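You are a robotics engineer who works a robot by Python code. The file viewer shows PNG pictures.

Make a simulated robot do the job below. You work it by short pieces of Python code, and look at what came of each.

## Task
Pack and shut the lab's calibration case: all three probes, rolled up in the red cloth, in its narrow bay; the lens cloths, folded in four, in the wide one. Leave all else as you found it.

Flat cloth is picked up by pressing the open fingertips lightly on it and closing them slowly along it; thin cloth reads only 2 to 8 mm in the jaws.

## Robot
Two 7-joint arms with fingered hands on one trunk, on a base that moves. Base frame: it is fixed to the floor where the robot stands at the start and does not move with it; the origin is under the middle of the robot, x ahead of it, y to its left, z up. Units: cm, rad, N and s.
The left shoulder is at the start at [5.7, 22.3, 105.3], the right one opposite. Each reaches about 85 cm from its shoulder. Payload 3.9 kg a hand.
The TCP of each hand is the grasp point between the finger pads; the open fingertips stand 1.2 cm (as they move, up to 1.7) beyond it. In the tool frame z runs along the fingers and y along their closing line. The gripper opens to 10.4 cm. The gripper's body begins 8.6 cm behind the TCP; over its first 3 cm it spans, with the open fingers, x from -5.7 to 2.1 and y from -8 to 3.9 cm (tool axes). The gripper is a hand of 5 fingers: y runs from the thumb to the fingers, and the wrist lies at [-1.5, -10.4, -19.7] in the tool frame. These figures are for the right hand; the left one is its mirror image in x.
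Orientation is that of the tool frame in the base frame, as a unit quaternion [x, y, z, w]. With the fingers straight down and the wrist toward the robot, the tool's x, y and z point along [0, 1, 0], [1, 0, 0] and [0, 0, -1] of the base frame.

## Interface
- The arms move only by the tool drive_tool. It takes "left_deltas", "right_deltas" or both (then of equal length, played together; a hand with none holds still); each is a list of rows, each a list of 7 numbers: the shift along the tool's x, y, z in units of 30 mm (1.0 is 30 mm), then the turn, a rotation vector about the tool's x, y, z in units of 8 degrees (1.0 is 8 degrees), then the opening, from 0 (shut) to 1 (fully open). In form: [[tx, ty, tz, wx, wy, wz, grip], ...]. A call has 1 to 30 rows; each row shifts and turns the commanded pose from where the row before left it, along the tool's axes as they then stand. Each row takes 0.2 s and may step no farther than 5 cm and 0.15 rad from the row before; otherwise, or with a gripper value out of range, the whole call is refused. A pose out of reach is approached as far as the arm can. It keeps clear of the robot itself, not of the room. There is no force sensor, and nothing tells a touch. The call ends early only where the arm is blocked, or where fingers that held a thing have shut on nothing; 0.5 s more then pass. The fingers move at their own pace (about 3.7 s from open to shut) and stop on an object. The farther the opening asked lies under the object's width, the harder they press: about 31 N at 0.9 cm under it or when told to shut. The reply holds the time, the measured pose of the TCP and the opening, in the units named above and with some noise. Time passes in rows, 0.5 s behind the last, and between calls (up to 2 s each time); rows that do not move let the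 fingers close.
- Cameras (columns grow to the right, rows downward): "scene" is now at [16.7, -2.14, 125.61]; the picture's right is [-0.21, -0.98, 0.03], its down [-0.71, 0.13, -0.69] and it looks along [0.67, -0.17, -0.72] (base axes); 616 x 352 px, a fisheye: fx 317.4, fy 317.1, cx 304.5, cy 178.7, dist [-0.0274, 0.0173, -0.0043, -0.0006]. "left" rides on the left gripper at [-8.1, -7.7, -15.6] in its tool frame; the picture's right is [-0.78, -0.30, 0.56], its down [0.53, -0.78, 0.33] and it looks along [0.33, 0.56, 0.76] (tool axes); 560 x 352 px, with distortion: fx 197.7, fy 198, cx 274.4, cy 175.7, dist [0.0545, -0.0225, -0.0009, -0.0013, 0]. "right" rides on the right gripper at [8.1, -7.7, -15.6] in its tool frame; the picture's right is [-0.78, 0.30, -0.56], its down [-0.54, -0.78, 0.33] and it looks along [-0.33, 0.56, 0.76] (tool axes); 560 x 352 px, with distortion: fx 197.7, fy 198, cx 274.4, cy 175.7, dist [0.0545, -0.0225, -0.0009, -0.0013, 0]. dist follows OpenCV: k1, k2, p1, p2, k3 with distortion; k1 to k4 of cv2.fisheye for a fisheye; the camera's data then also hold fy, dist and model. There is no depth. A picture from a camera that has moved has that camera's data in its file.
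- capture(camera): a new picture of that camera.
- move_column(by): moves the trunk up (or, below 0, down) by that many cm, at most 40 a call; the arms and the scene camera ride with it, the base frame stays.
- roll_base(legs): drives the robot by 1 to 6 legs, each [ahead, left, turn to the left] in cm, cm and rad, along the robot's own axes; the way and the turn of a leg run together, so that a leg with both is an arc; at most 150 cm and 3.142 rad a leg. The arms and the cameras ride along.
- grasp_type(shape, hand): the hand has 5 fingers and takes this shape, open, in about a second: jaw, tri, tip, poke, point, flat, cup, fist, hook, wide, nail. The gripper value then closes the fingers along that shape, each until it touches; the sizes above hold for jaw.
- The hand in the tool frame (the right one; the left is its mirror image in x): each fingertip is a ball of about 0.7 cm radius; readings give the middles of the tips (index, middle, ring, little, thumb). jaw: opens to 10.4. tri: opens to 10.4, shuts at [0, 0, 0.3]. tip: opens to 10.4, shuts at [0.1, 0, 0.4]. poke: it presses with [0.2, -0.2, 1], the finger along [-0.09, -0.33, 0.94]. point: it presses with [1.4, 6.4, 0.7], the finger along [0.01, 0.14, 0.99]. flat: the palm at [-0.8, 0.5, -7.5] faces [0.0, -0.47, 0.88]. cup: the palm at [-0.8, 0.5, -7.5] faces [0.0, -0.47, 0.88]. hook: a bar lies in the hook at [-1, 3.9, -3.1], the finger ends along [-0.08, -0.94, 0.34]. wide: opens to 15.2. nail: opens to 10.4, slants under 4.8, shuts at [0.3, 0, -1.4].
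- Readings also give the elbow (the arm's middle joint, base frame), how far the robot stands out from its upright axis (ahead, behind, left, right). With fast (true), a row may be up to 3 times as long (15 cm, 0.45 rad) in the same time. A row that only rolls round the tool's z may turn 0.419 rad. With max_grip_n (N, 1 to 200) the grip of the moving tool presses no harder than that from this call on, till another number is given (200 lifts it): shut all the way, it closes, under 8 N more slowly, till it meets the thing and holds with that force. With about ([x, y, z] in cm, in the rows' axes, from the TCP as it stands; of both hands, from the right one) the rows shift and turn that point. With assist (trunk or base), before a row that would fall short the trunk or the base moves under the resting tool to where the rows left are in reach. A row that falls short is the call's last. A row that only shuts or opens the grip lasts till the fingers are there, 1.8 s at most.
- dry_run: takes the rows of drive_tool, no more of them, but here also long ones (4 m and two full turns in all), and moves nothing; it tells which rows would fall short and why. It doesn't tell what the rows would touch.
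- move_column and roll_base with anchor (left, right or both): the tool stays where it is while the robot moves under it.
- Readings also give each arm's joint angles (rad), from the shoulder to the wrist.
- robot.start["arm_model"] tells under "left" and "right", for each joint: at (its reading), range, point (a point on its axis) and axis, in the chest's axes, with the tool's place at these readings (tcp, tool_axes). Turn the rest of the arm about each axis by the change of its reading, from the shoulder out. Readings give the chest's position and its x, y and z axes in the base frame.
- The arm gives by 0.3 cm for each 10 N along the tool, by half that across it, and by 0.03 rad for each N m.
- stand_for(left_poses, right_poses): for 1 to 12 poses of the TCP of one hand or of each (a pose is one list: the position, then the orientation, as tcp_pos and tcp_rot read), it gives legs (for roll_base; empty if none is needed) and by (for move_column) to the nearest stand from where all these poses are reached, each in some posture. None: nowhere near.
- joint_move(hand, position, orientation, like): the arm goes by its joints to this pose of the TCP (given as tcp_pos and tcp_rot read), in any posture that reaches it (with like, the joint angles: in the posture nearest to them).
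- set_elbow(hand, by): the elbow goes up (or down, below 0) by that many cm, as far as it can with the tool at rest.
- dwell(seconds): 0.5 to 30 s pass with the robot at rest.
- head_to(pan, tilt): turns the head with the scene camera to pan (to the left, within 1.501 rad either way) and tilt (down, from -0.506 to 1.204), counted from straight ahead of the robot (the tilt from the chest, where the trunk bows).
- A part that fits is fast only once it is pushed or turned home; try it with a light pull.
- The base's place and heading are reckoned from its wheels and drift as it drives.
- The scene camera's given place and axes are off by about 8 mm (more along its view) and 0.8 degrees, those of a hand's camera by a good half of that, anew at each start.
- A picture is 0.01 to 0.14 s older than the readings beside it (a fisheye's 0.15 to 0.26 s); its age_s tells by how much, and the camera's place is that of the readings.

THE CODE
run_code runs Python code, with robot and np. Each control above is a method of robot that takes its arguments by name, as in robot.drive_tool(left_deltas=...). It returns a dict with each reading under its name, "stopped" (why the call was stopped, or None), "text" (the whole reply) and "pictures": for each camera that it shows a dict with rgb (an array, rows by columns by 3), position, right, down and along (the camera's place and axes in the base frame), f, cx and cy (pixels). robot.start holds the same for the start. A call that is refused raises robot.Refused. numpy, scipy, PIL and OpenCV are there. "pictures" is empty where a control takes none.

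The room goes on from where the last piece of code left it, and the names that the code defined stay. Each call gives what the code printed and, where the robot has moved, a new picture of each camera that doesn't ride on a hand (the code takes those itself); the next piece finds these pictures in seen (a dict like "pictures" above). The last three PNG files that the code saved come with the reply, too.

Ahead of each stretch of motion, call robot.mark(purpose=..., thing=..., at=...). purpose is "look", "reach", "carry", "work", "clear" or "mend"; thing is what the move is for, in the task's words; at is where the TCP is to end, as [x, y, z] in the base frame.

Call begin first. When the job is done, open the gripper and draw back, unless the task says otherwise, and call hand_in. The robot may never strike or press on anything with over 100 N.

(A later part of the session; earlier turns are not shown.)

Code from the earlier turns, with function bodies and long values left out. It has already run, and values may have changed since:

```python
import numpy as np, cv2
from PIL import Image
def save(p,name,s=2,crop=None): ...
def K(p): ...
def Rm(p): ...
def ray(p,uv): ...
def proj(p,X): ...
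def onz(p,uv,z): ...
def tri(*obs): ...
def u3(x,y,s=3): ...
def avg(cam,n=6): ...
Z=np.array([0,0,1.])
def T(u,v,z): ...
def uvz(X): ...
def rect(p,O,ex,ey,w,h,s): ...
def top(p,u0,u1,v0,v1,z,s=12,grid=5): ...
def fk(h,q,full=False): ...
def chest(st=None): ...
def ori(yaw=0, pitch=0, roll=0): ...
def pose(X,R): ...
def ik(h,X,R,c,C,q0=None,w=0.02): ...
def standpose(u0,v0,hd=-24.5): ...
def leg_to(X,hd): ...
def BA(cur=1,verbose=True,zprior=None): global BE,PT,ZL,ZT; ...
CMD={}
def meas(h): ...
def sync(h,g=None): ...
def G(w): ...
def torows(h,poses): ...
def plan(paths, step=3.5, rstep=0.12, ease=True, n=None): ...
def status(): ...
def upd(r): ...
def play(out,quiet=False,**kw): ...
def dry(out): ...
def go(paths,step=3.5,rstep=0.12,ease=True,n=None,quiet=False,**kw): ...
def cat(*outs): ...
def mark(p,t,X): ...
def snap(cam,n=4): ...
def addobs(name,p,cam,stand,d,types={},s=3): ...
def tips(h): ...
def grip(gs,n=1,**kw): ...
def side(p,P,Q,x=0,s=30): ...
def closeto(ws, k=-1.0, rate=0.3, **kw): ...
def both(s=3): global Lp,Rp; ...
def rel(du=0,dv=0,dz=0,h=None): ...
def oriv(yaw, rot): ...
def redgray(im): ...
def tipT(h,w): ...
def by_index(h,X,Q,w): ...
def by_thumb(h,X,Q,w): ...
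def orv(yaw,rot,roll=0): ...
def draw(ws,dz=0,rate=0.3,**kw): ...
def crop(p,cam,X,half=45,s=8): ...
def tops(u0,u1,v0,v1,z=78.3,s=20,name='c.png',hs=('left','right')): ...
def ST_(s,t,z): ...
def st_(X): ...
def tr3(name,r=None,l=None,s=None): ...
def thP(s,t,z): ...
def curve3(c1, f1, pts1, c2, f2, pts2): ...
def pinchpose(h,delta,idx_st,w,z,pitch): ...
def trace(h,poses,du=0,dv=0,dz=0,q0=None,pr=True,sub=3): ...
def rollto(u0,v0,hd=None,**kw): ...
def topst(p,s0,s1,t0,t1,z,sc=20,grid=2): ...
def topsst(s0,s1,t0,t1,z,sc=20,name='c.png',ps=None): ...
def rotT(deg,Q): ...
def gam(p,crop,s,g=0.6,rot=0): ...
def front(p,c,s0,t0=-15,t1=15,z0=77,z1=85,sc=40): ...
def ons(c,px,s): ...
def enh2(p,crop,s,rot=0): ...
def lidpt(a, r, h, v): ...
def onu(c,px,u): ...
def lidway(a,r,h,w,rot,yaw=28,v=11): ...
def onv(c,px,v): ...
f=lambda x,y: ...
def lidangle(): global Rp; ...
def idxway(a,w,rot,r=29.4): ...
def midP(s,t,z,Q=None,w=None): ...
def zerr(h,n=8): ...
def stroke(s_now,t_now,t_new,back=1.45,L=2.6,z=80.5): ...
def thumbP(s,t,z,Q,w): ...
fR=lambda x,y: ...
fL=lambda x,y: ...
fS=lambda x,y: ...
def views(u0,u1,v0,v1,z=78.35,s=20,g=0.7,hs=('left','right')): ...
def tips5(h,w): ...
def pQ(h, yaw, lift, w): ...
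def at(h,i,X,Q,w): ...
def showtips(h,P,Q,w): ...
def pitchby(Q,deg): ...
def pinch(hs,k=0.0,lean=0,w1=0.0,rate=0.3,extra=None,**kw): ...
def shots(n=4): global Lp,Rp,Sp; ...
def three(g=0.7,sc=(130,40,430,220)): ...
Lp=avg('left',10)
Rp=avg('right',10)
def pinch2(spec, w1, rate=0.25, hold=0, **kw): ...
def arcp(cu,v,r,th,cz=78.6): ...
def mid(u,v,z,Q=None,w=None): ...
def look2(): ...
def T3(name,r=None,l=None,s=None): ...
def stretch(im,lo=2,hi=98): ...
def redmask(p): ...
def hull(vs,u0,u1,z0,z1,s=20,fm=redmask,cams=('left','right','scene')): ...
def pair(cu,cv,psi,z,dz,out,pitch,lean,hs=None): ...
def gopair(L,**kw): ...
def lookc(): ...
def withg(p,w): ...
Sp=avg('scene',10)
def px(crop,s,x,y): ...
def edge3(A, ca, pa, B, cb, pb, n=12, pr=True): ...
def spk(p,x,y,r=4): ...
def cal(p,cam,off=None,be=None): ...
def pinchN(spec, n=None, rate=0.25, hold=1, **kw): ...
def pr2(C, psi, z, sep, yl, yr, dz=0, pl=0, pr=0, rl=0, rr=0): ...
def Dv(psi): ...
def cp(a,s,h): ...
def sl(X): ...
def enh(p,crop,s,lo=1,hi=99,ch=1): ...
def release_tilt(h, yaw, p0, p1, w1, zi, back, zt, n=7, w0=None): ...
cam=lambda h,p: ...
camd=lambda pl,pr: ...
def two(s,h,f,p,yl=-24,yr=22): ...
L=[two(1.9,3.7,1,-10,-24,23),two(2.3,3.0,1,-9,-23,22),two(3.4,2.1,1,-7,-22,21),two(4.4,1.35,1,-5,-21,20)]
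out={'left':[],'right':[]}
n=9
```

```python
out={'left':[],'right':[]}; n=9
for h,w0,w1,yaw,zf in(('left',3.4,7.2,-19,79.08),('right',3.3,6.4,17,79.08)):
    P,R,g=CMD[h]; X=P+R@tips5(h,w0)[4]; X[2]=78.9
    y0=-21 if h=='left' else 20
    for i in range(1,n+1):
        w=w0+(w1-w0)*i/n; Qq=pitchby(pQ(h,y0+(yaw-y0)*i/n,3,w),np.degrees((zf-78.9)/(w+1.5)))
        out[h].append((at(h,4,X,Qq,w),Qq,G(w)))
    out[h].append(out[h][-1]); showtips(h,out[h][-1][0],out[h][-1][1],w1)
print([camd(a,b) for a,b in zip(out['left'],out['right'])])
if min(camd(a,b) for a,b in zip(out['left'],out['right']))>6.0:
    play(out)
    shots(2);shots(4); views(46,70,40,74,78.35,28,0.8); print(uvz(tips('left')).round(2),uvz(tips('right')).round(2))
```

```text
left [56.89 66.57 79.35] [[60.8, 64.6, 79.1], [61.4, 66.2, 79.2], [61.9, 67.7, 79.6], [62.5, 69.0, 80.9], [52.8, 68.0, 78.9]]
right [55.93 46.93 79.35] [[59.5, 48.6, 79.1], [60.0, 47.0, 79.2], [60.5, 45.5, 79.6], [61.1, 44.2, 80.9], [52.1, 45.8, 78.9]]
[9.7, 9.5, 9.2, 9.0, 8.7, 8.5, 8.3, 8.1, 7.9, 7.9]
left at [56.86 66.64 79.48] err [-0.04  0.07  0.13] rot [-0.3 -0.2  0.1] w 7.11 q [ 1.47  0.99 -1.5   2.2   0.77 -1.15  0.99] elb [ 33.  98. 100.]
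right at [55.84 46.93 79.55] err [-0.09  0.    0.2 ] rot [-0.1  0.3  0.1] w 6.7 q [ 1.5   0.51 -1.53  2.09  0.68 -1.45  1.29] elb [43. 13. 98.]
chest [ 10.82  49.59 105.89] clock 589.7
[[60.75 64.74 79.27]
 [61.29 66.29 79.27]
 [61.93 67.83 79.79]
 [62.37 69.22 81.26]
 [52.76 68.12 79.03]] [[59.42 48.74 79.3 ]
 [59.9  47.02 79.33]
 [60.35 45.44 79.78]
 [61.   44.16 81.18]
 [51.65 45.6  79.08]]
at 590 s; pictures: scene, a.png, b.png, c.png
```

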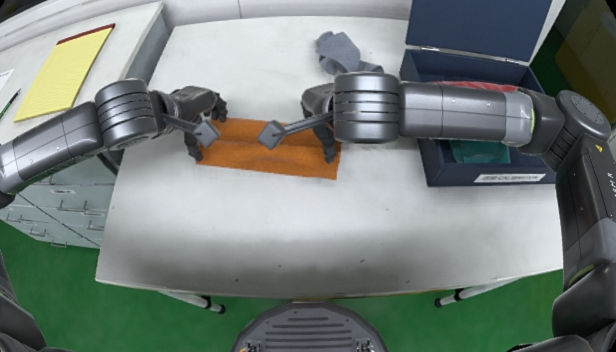

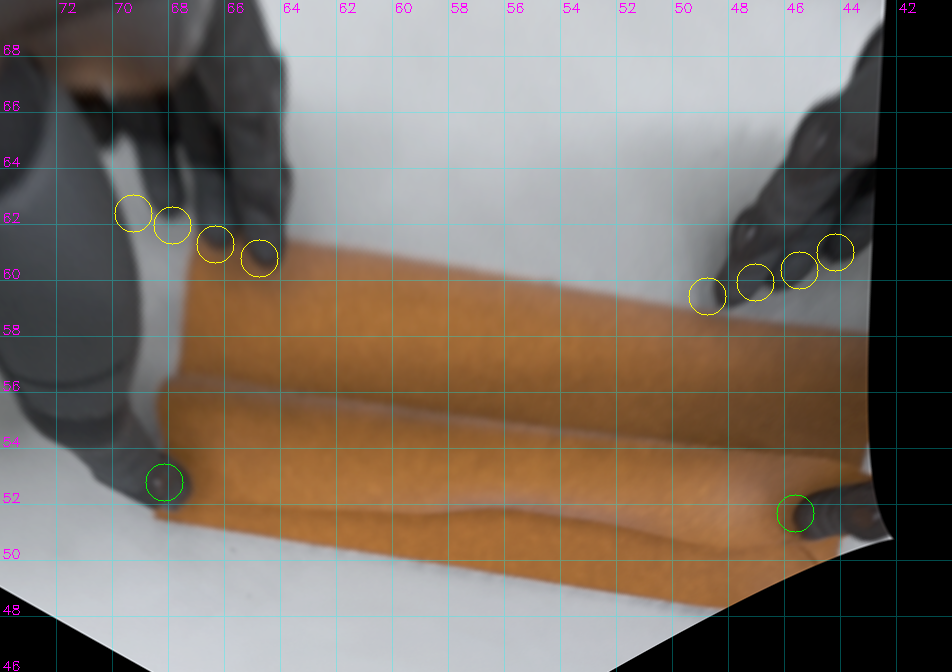

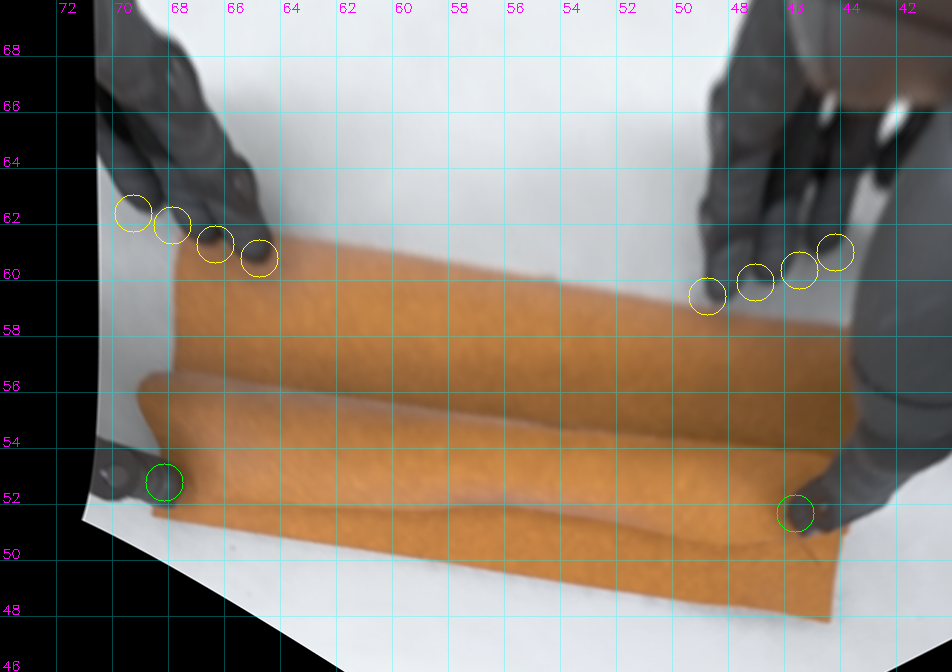

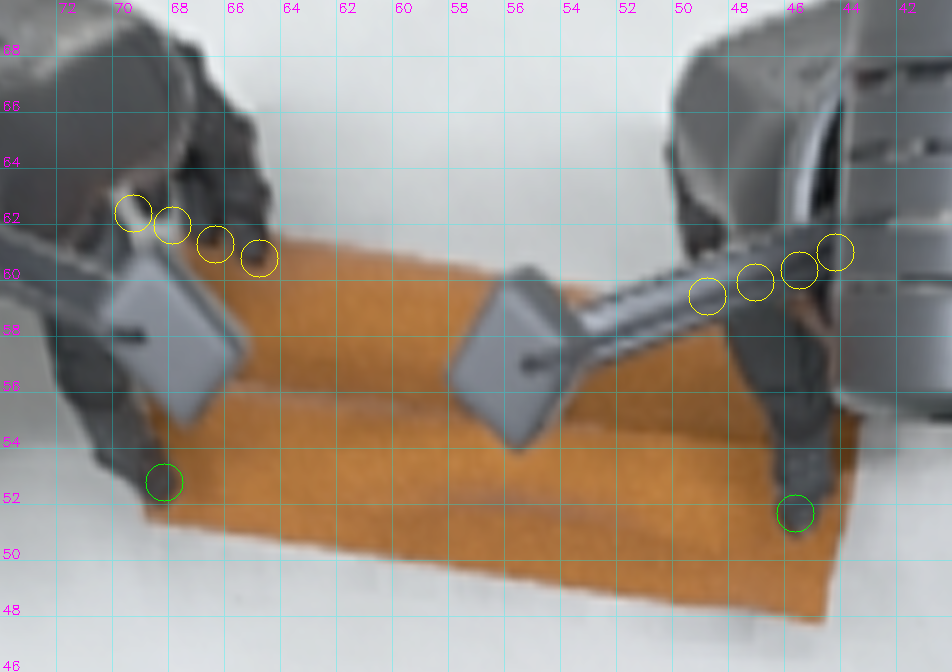

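```python
shots(10)
Image.fromarray(gam(Lp,(250,0,480,290),4,0.7)).save('a.png')
Image.fromarray(gam(Rp,(60,0,310,290),4,0.7)).save('b.png')
Image.fromarray(gam(Sp,(185,105,355,190),7,0.7)).save('c.png')
```

```text
at 590 s; pictures: a.png, b.png, c.png
```

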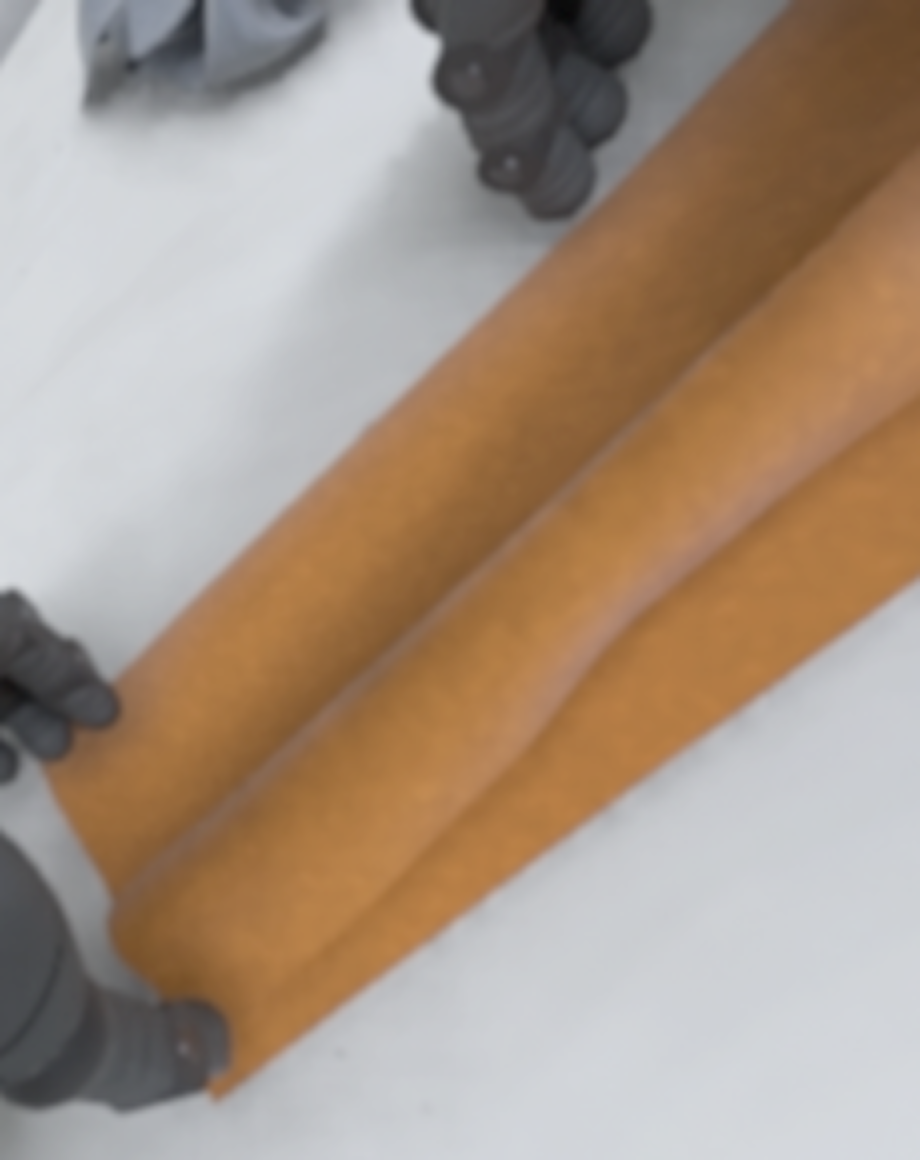

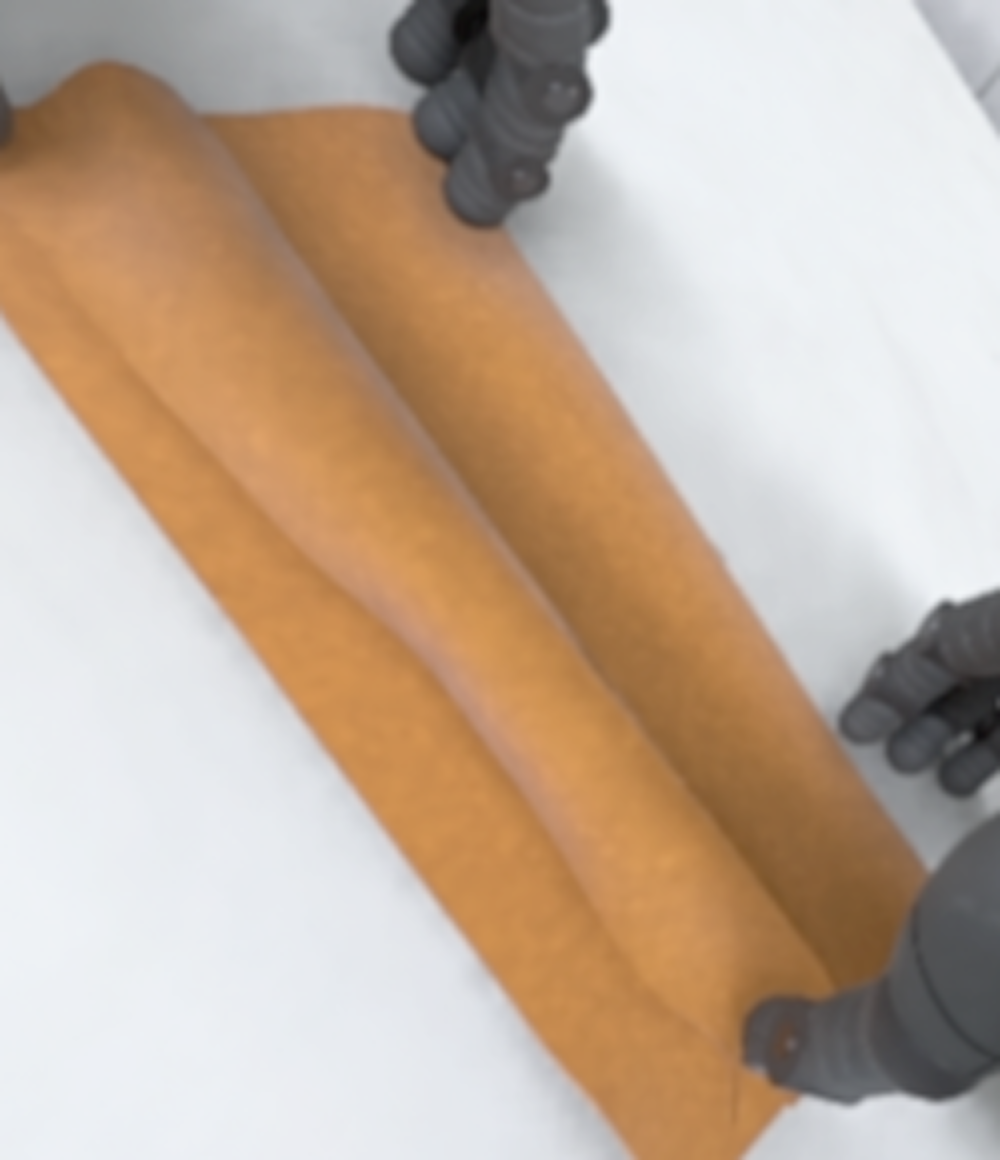

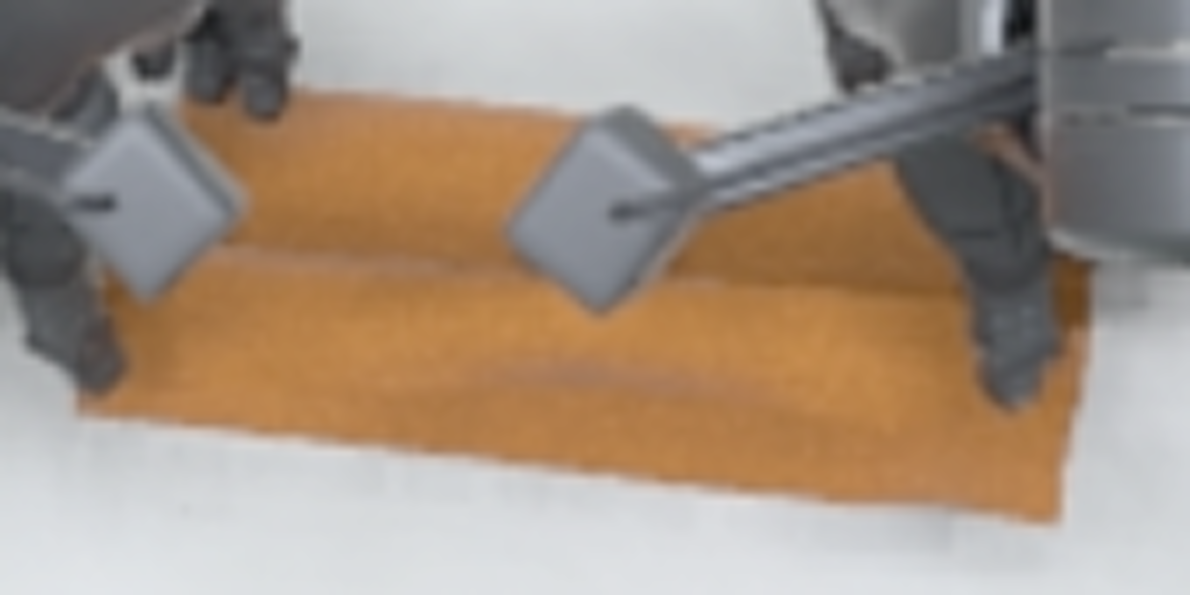

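```python
w2=6.8; Q2=pQ('right',81,-1,w2); C2=np.array([55.3,55.95])
t_=tips5('right',w2)@Q2.T; P2=T(*C2,78.65); P2=P2-Z*t_[4,2]-((t_[0]+t_[4])/2@Q2[:,1])*Q2[:,1]*np.array([1,1,0])
showtips('right',P2,Q2,w2)
mark('reach','orange lens cloth',P2)
Wl=[(rel(0,0.2,2.5,'left'),None,None),(T(58,72,88),ori(-40),G(5)),(T(60,74,90),ori(-60),G(4))]
Wr=[(rel(0,0,2.5,'right'),None,None),(T(55.5,50,84),ori(48),G(w2)),(P2+Z*2.8,Q2,G(w2))]
print([camd(a,b) for a,b in zip(Wl,Wr)])
go({'left':Wl,'right':Wr},step=2.5,rstep=0.14)
shots(2);shots(4); views(44,68,40,74,78.5,28,0.8,hs=('right',))
```

```text
right [55.31 55.99 78.99] [[55.3, 60.1, 78.6], [57.0, 59.9, 78.6], [58.7, 59.7, 78.9], [60.2, 59.7, 80.2], [54.6, 51.9, 78.6]]
Traceback (most recent call last):
  File "code253", line 7, in <module>
    print([camd(a,b) for a,b in zip(Wl,Wr)])
           ~~~~^^^^^
  File "code233", line 8, in <lambda>
    camd=lambda pl,pr: round(float(np.linalg.norm(pl[0]+pl[1]@np.array([-8.1,-7.7,-15.6])-pr[0]-pr[1]@np.array([8.1,-7.7,-15.6]))),1)
                                                        ~~~~~^~~~~~~~~~~~~~~~~~~~~~~~~~~~
ValueError: matmul: Input operand 0 does not have enough dimensions (has 0, gufunc core with signature (n?,k),(k,m?)->(n?,m?) requires 1)
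at 590 s; pictures: none, as the robot has not moved
```

```python
go({'left':Wl,'right':Wr},step=2.5,rstep=0.14)
shots(2);shots(4); views(44,68,40,74,78.5,28,0.8,hs=('right',))
```

```text
left at [59.97 74.11 90.16] err [-0.03  0.11  0.16] rot [-0.3  0.1  0. ] w 4.06 q [ 1.63  1.1  -1.29  1.76  1.82 -1.17 -0.42] elb [ 31. 100. 104.]
right at [55.38 56.05 81.84] err [0.08 0.06 0.05] rot [ 0.2 -0.3  0. ] w 6.73 q [ 1.54  0.39 -1.45  1.71  1.5  -0.98 -0.14] elb [ 45.  16. 100.]
chest [ 10.9   49.67 106.02] clock 592.6
at 593 s; pictures: scene, a.png, b.png, c.png
```

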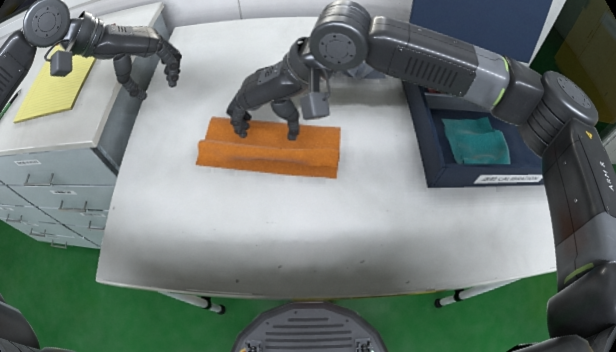

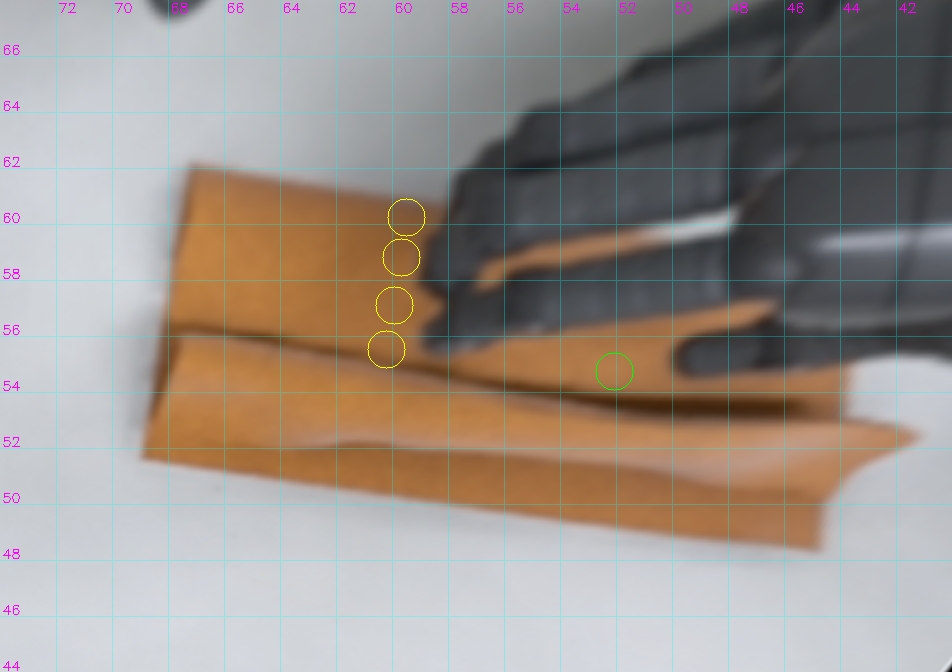

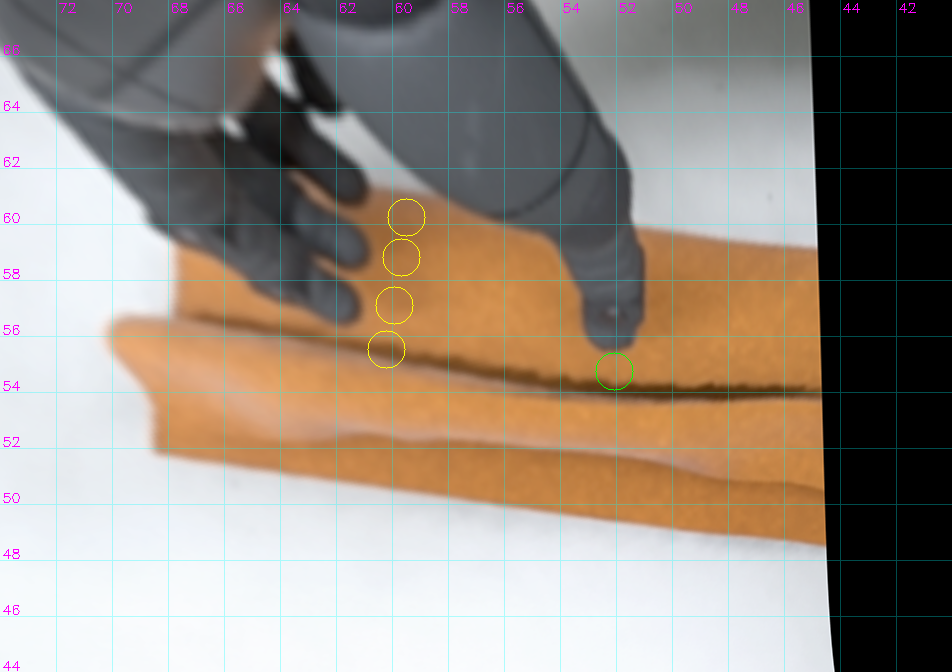

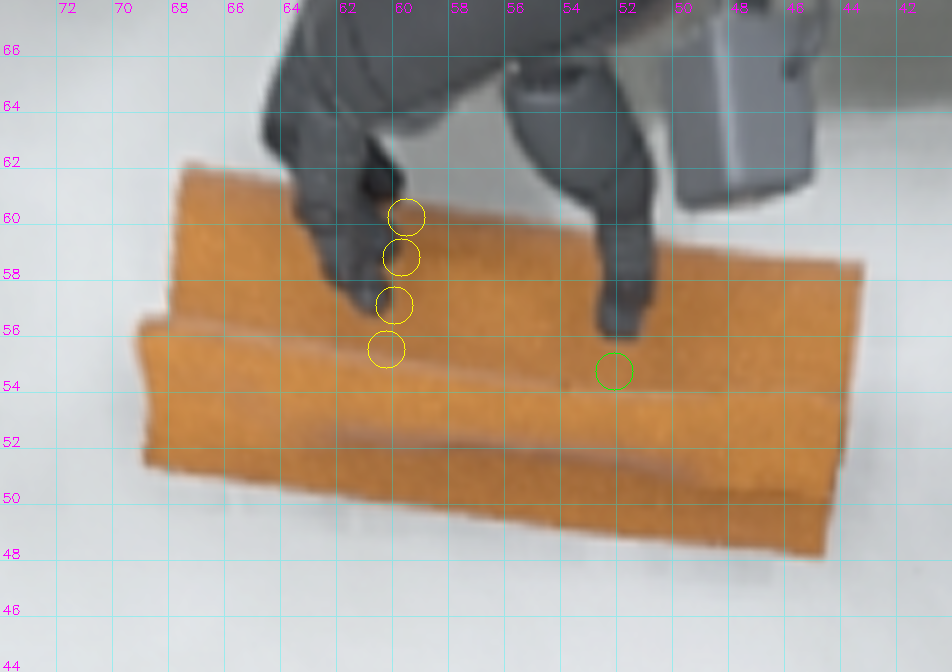

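```python
SW={}
for h,Xi,yaw in(('left',T(58.7,62.3,0),-42),('right',T(56.9,50.0,0),25)):
    rows=[]
    for w,zf,zt in((0.4,80.8,80.8),(0.4,79.1,79.15),(1.5,78.85,79.2),(3,78.75,79.25),(6,78.75,79.25),(10,78.75,79.25)):
        Qq=pitchby(pQ(h,yaw,3,w),-np.degrees(np.arcsin((zt-zf)/(w+1.5)))); rows.append((at(h,0,Xi+Z*zf,Qq,w),Qq,G(w)))
    SW[h]=rows; showtips(h,*rows[1][:2],0.4); showtips(h,*rows[-1][:2],10)
print([camd(a,b) for a,b in zip(SW['left'],SW['right'])])
c_now,C_now=chest()
for h in SW: print(trace(h,[(CMD[h][0],CMD[h][1])]+[p[:2] for p in SW[h]],pr=False))
```

```text
left [58.4  63.35 79.48] [[58.7, 62.3, 79.1], [59.8, 63.6, 79.2], [60.9, 64.8, 79.6], [62.0, 65.7, 81.0], [57.7, 64.0, 79.1]]
left [54.85 66.52 79.35] [[58.7, 62.3, 78.8], [59.8, 63.5, 78.8], [61.0, 64.7, 79.3], [62.1, 65.6, 80.6], [50.6, 70.4, 79.2]]
right [56.31 49.09 79.48] [[56.9, 50.0, 79.1], [57.6, 48.5, 79.2], [58.3, 47.0, 79.6], [59.1, 45.8, 81.0], [55.4, 48.7, 79.1]]
right [51.99 47.08 79.35] [[56.9, 50.0, 78.8], [57.6, 48.5, 78.8], [58.4, 47.0, 79.3], [59.2, 45.9, 80.6], [46.7, 44.6, 79.2]]
[9.4, 8.9, 7.3, 8.0, 10.2, 12.7]
(np.float64(0.0), np.float64(0.37))
(np.float64(0.0), np.float64(0.34))
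at 593 s; pictures: none, as the robot has not moved
```

```python
SW={}
for h,Xi,yaw in(('left',T(58.55,61.4,0),-40),('right',T(56.85,49.7,0),25)):
    rows=[]
    for w,zf,zt in((0.4,81.3,81.3),(0.4,79.1,79.15),(1.5,78.88,79.2),(3,78.78,79.25),(6,78.78,79.25),(9.6,78.78,79.25)):
        Qq=pitchby(pQ(h,yaw,3,w),-np.degrees(np.arcsin((zt-zf)/(w+1.5)))); rows.append((at(h,0,Xi+Z*zf,Qq,w),Qq,G(w)))
    SW[h]=rows
cd=[camd(a,b) for a,b in zip(SW['left'],SW['right'])]; print(cd)
if min(cd)>5.8:
    mark('work','orange lens cloth (smooth the hump)',SW['right'][-1][0])
    go({'left':[(T(59.5,69,87),ori(-50),G(2)),SW['left'][0]],'right':[(T(56,52,83.5),ori(50),G(2.5)),SW['right'][0]]},step=2,rstep=0.11,quiet=True)
    go({h:SW[h][1:2] for h in SW},n=3,quiet=True)
    shots(2); views(44,68,40,74,78.5,28,0.8)
```

```text
[8.3, 7.9, 6.5, 7.1, 9.2, 11.4]
at 597 s; pictures: scene, a.png, b.png, c.png
```

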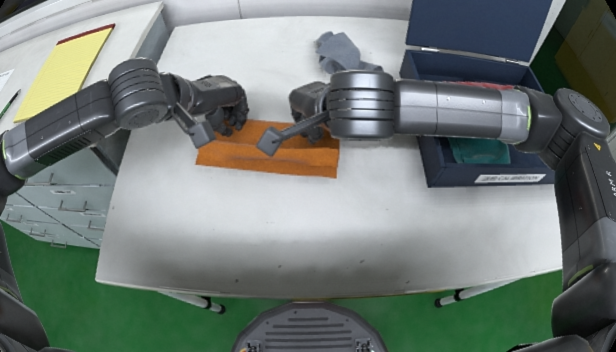

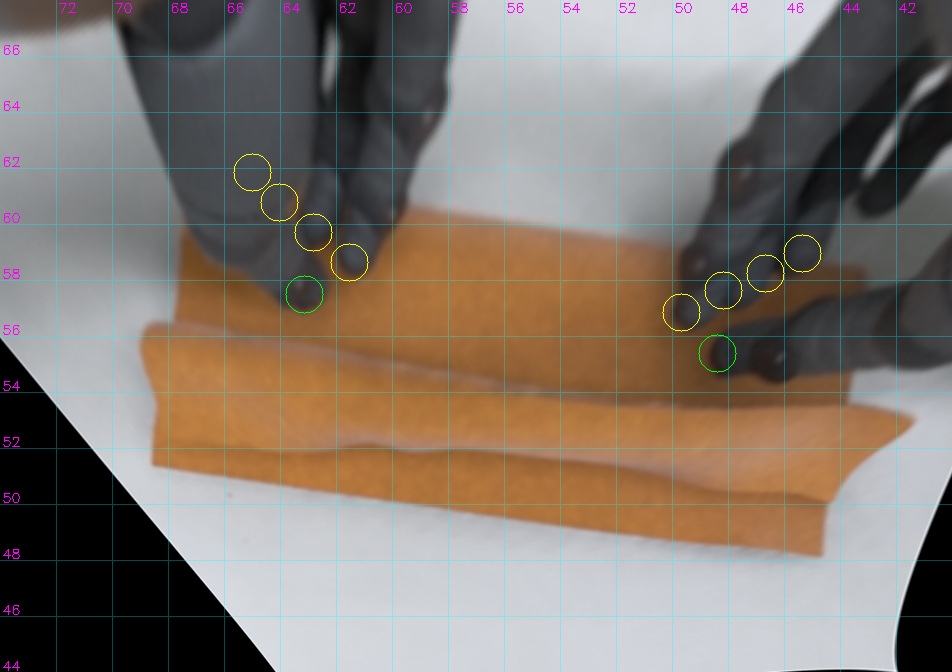

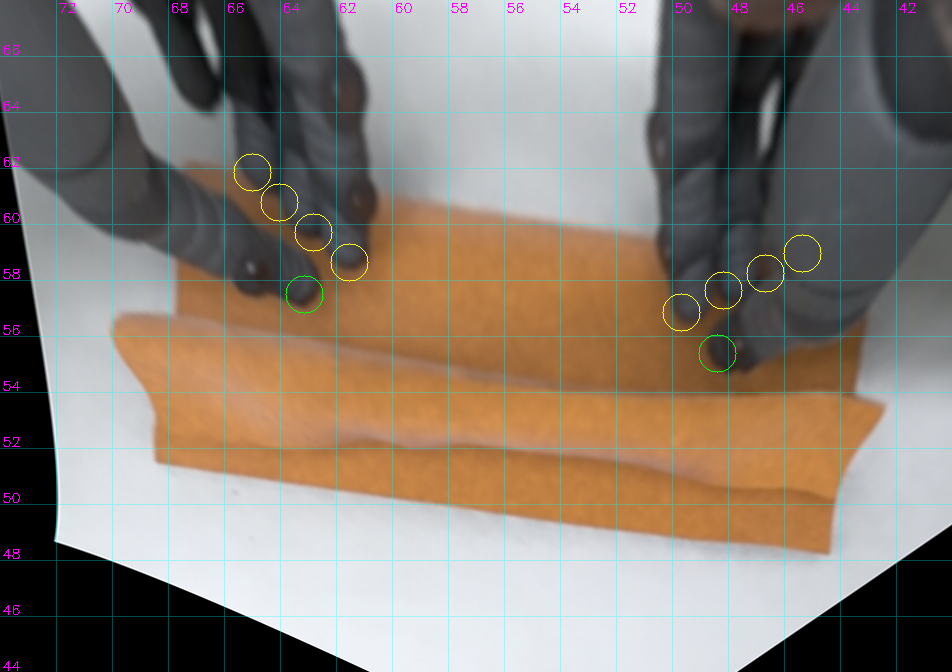

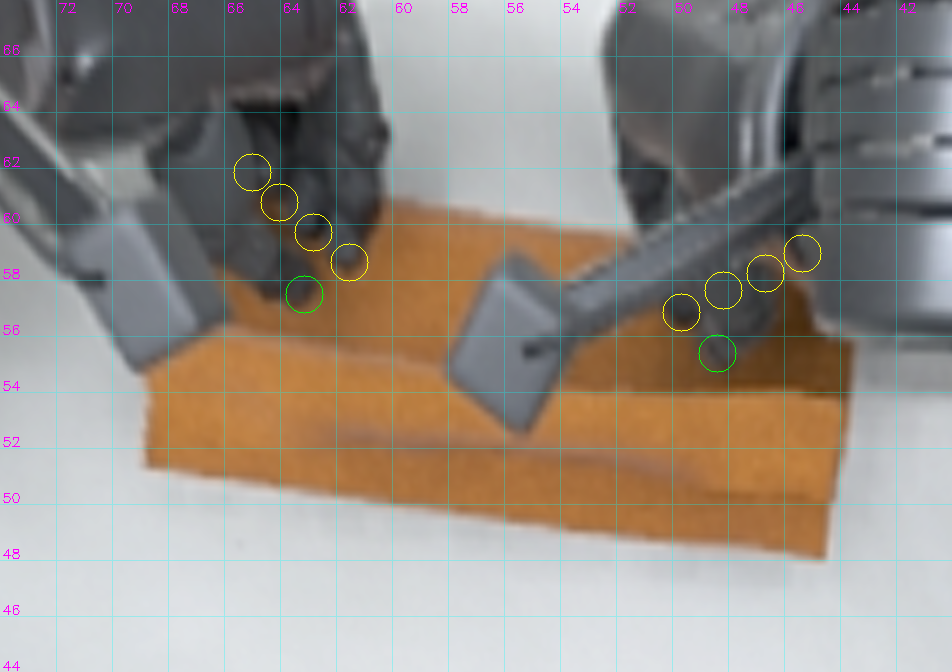

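```python
out={'left':[],'right':[]}
ws=np.r_[np.arange(0.9,9.7,0.5)]
for h,Xi,yaw in(('left',T(58.55,61.4,0),-40),('right',T(56.85,49.7,0),25)):
    for w in ws:
        zf=np.interp(w,[0.4,1.5,3],[79.1,78.88,78.78]); zt=np.interp(w,[0.4,3],[79.15,79.25])
        Qq=pitchby(pQ(h,yaw,3,w),-np.degrees(np.arcsin((zt-zf)/(w+1.5)))); out[h].append((at(h,0,Xi+Z*zf,Qq,w),Qq,G(w)))
    out[h].append(out[h][-1])
play(out)
shots(2);shots(4); views(42,68,40,74,78.5,28,0.8)
```

```text
left at [54.82 65.4  79.5 ] err [0.04 0.11 0.13] rot [0.2 0.1 0.3] w 9.35 q [ 1.5   1.01 -1.5   2.16  1.05 -1.02  0.54] elb [ 33.  99. 101.]
right at [52.21 46.91 79.48] err [-0.    0.    0.11] rot [-0.1  0.2  0.1] w 9.5 q [ 1.52  0.54 -1.55  2.17  0.78 -1.42  1.21] elb [43. 12. 99.]
chest [ 10.84  49.59 105.98] clock 600.8
at 601 s; pictures: scene, a.png, b.png, c.png
```

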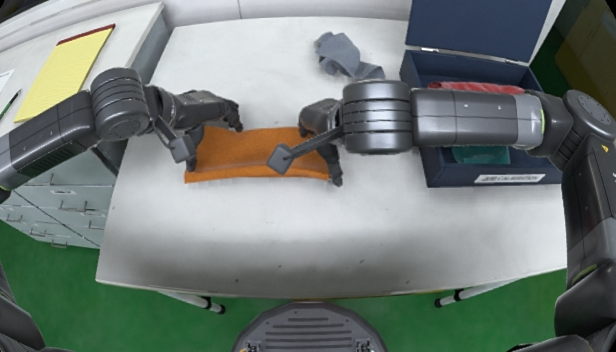

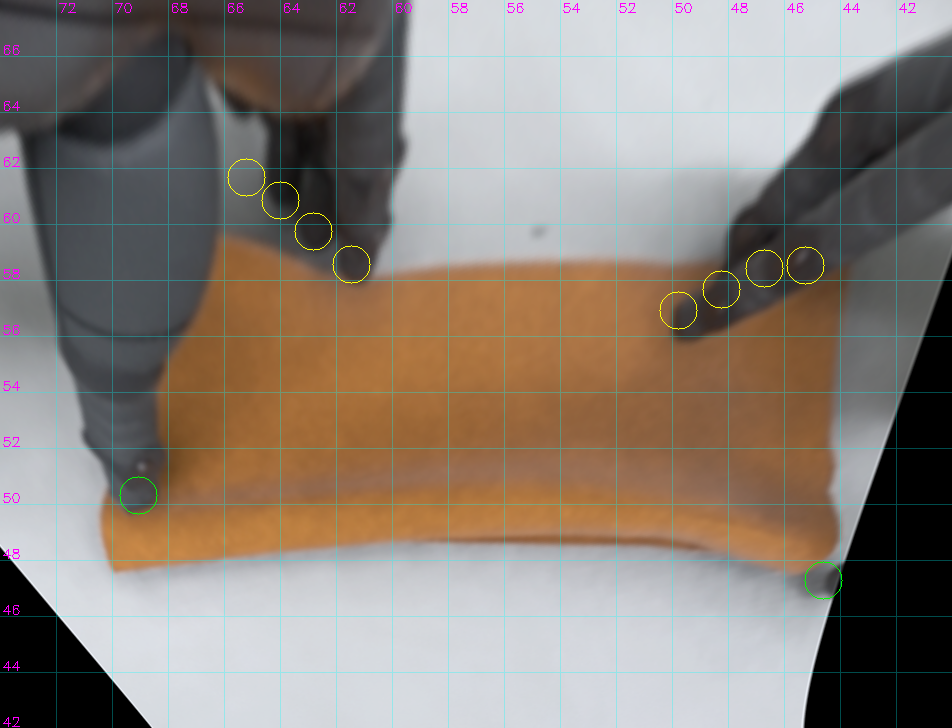

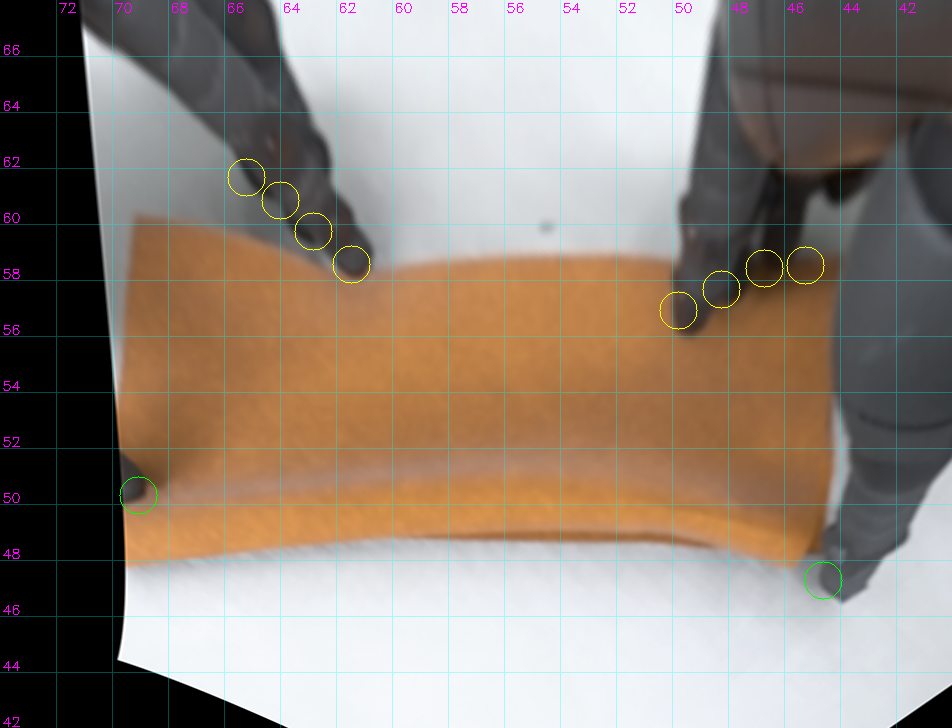

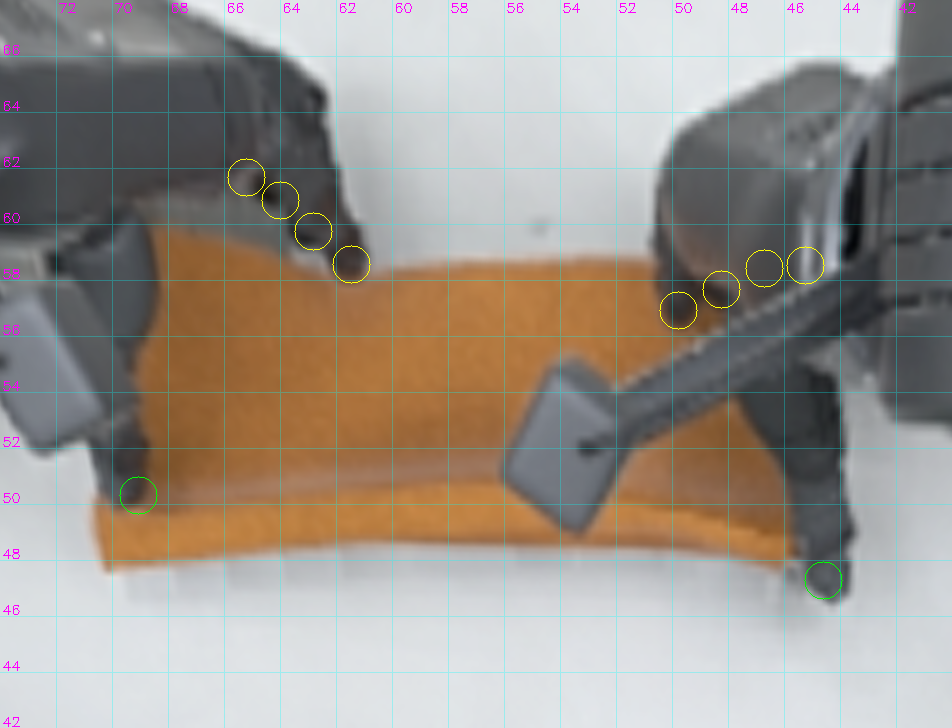

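```python
w2=6.8; Q2=pQ('right',87,-1,w2); C2=np.array([54.0,57.1])
t_=tips5('right',w2)@Q2.T; P2=T(*C2,78.65); P2=P2-Z*t_[4,2]-((t_[0]+t_[4])/2@Q2[:,1])*Q2[:,1]*np.array([1,1,0])
mark('reach','orange lens cloth',P2)
Wl=[(rel(0,0.2,2.8,'left'),None,None),(T(57,72,88),ori(-48),G(6)),(T(58,75,90),ori(-65),G(4))]
Wr=[(rel(0,0,2.8,'right'),None,None),(T(53.5,51,84),ori(52),G(8)),(P2+Z*2.6,Q2,G(w2))]
go({'left':Wl,'right':Wr},step=2.5,rstep=0.14)
shots(2);shots(4); views(42,68,40,74,78.5,28,0.8,hs=('right',))
```

```text
left at [57.94 75.12 90.17] err [-0.06  0.12  0.17] rot [-0.1 -0.   0.1] w 3.86 q [ 1.66  1.16 -1.32  1.8   1.89 -1.18 -0.54] elb [ 29. 101. 105.]
right at [54.03 57.17 81.63] err [0.02 0.03 0.04] rot [ 0.2  0.  -0.1] w 6.85 q [ 1.54  0.36 -1.46  1.68  1.57 -0.99 -0.25] elb [ 45.  18. 100.]
chest [ 10.86  49.67 106.02] clock 603.8
at 604 s; pictures: scene, a.png, b.png, c.png
```

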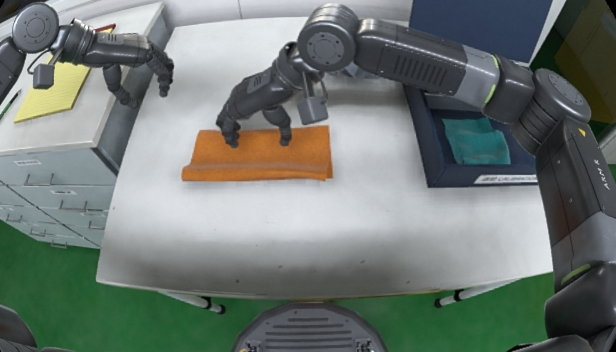

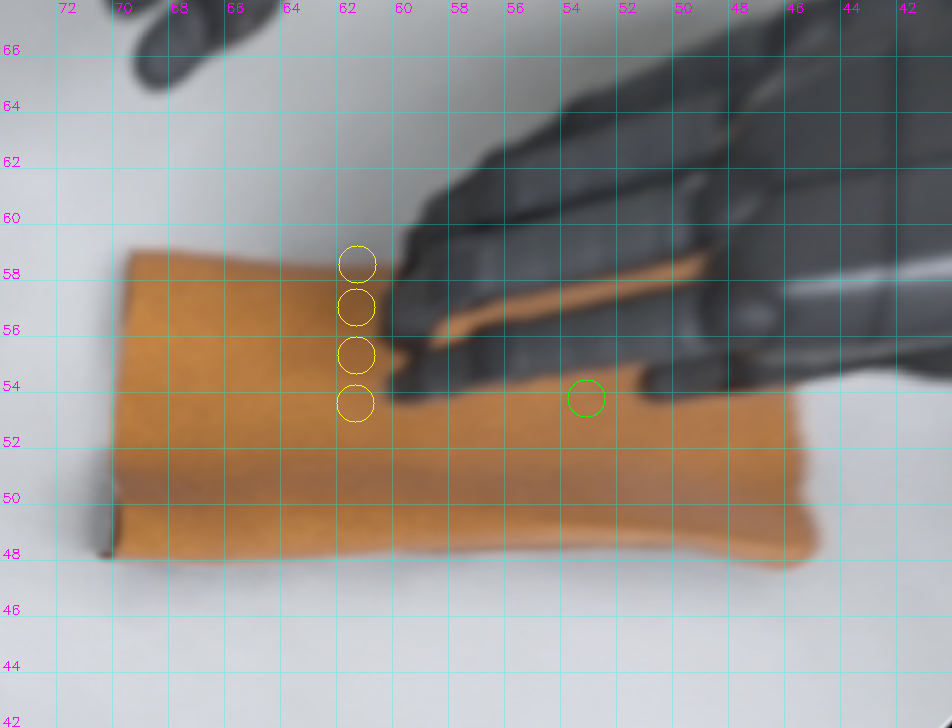

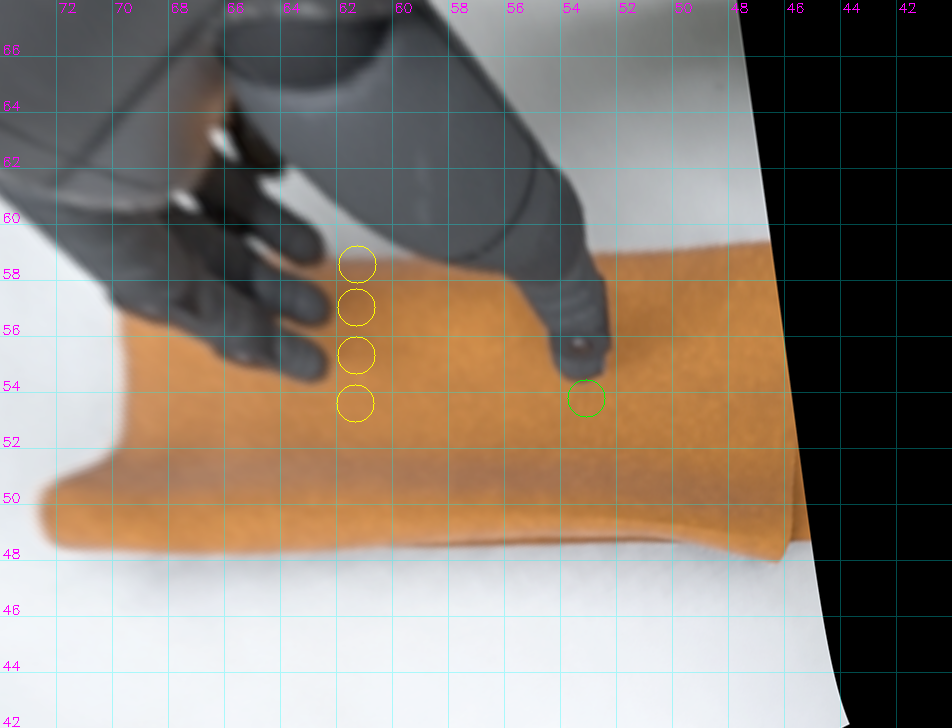

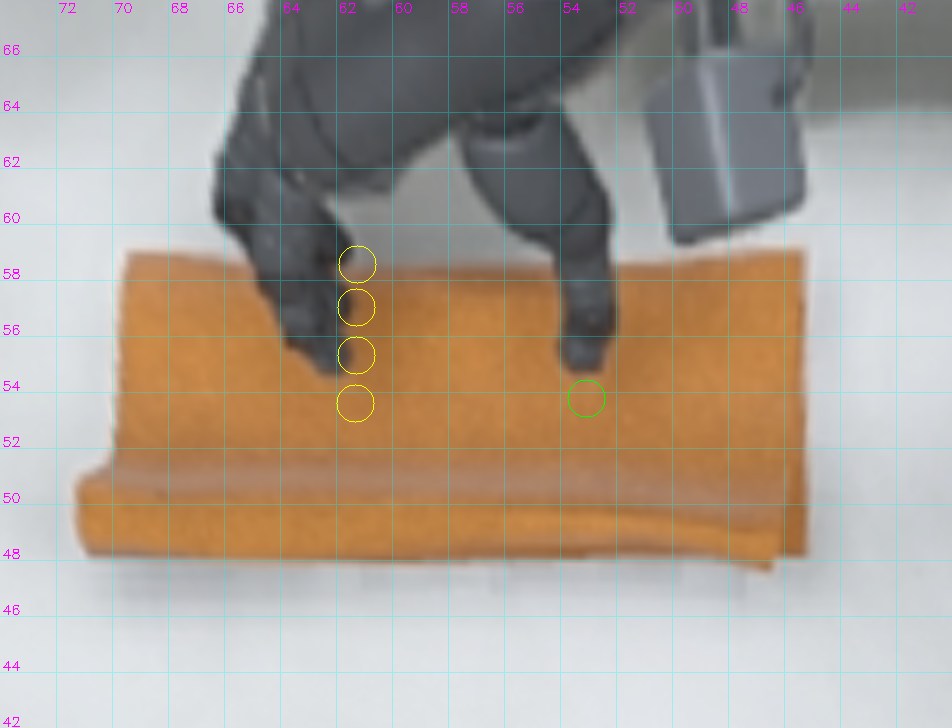

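```python
P2=P2+T(-0.2,0.4,0); Q2=pQ('right',89,-1,w2)
go({'right':[(P2,Q2,None)]},n=3,quiet=True)
mark('work','orange lens cloth (second fold)',P2)
pinchN({'right':(0,0,0)},rate=0.33,hold=1,max_grip_n=15)
shots(4); views(42,68,40,74,78.5,28,0.8,hs=('right',))
```

```text
left at [57.98 75.13 90.17] err [-0.02  0.13  0.17] rot [-0.1 -0.   0.2] w 3.85 q [ 1.66  1.16 -1.32  1.79  1.89 -1.18 -0.54] elb [ 30. 101. 105.]
right at [53.86 57.59 79.22] err [0.06 0.05 0.23] rot [ 0.2  0.  -0.1] w 1.34 q [ 1.5   0.34 -1.47  1.66  1.55 -0.97 -0.31] elb [45. 18. 98.]
chest [ 10.83  49.67 106.02] clock 612.5
at 613 s; pictures: scene, a.png, b.png, c.png
```

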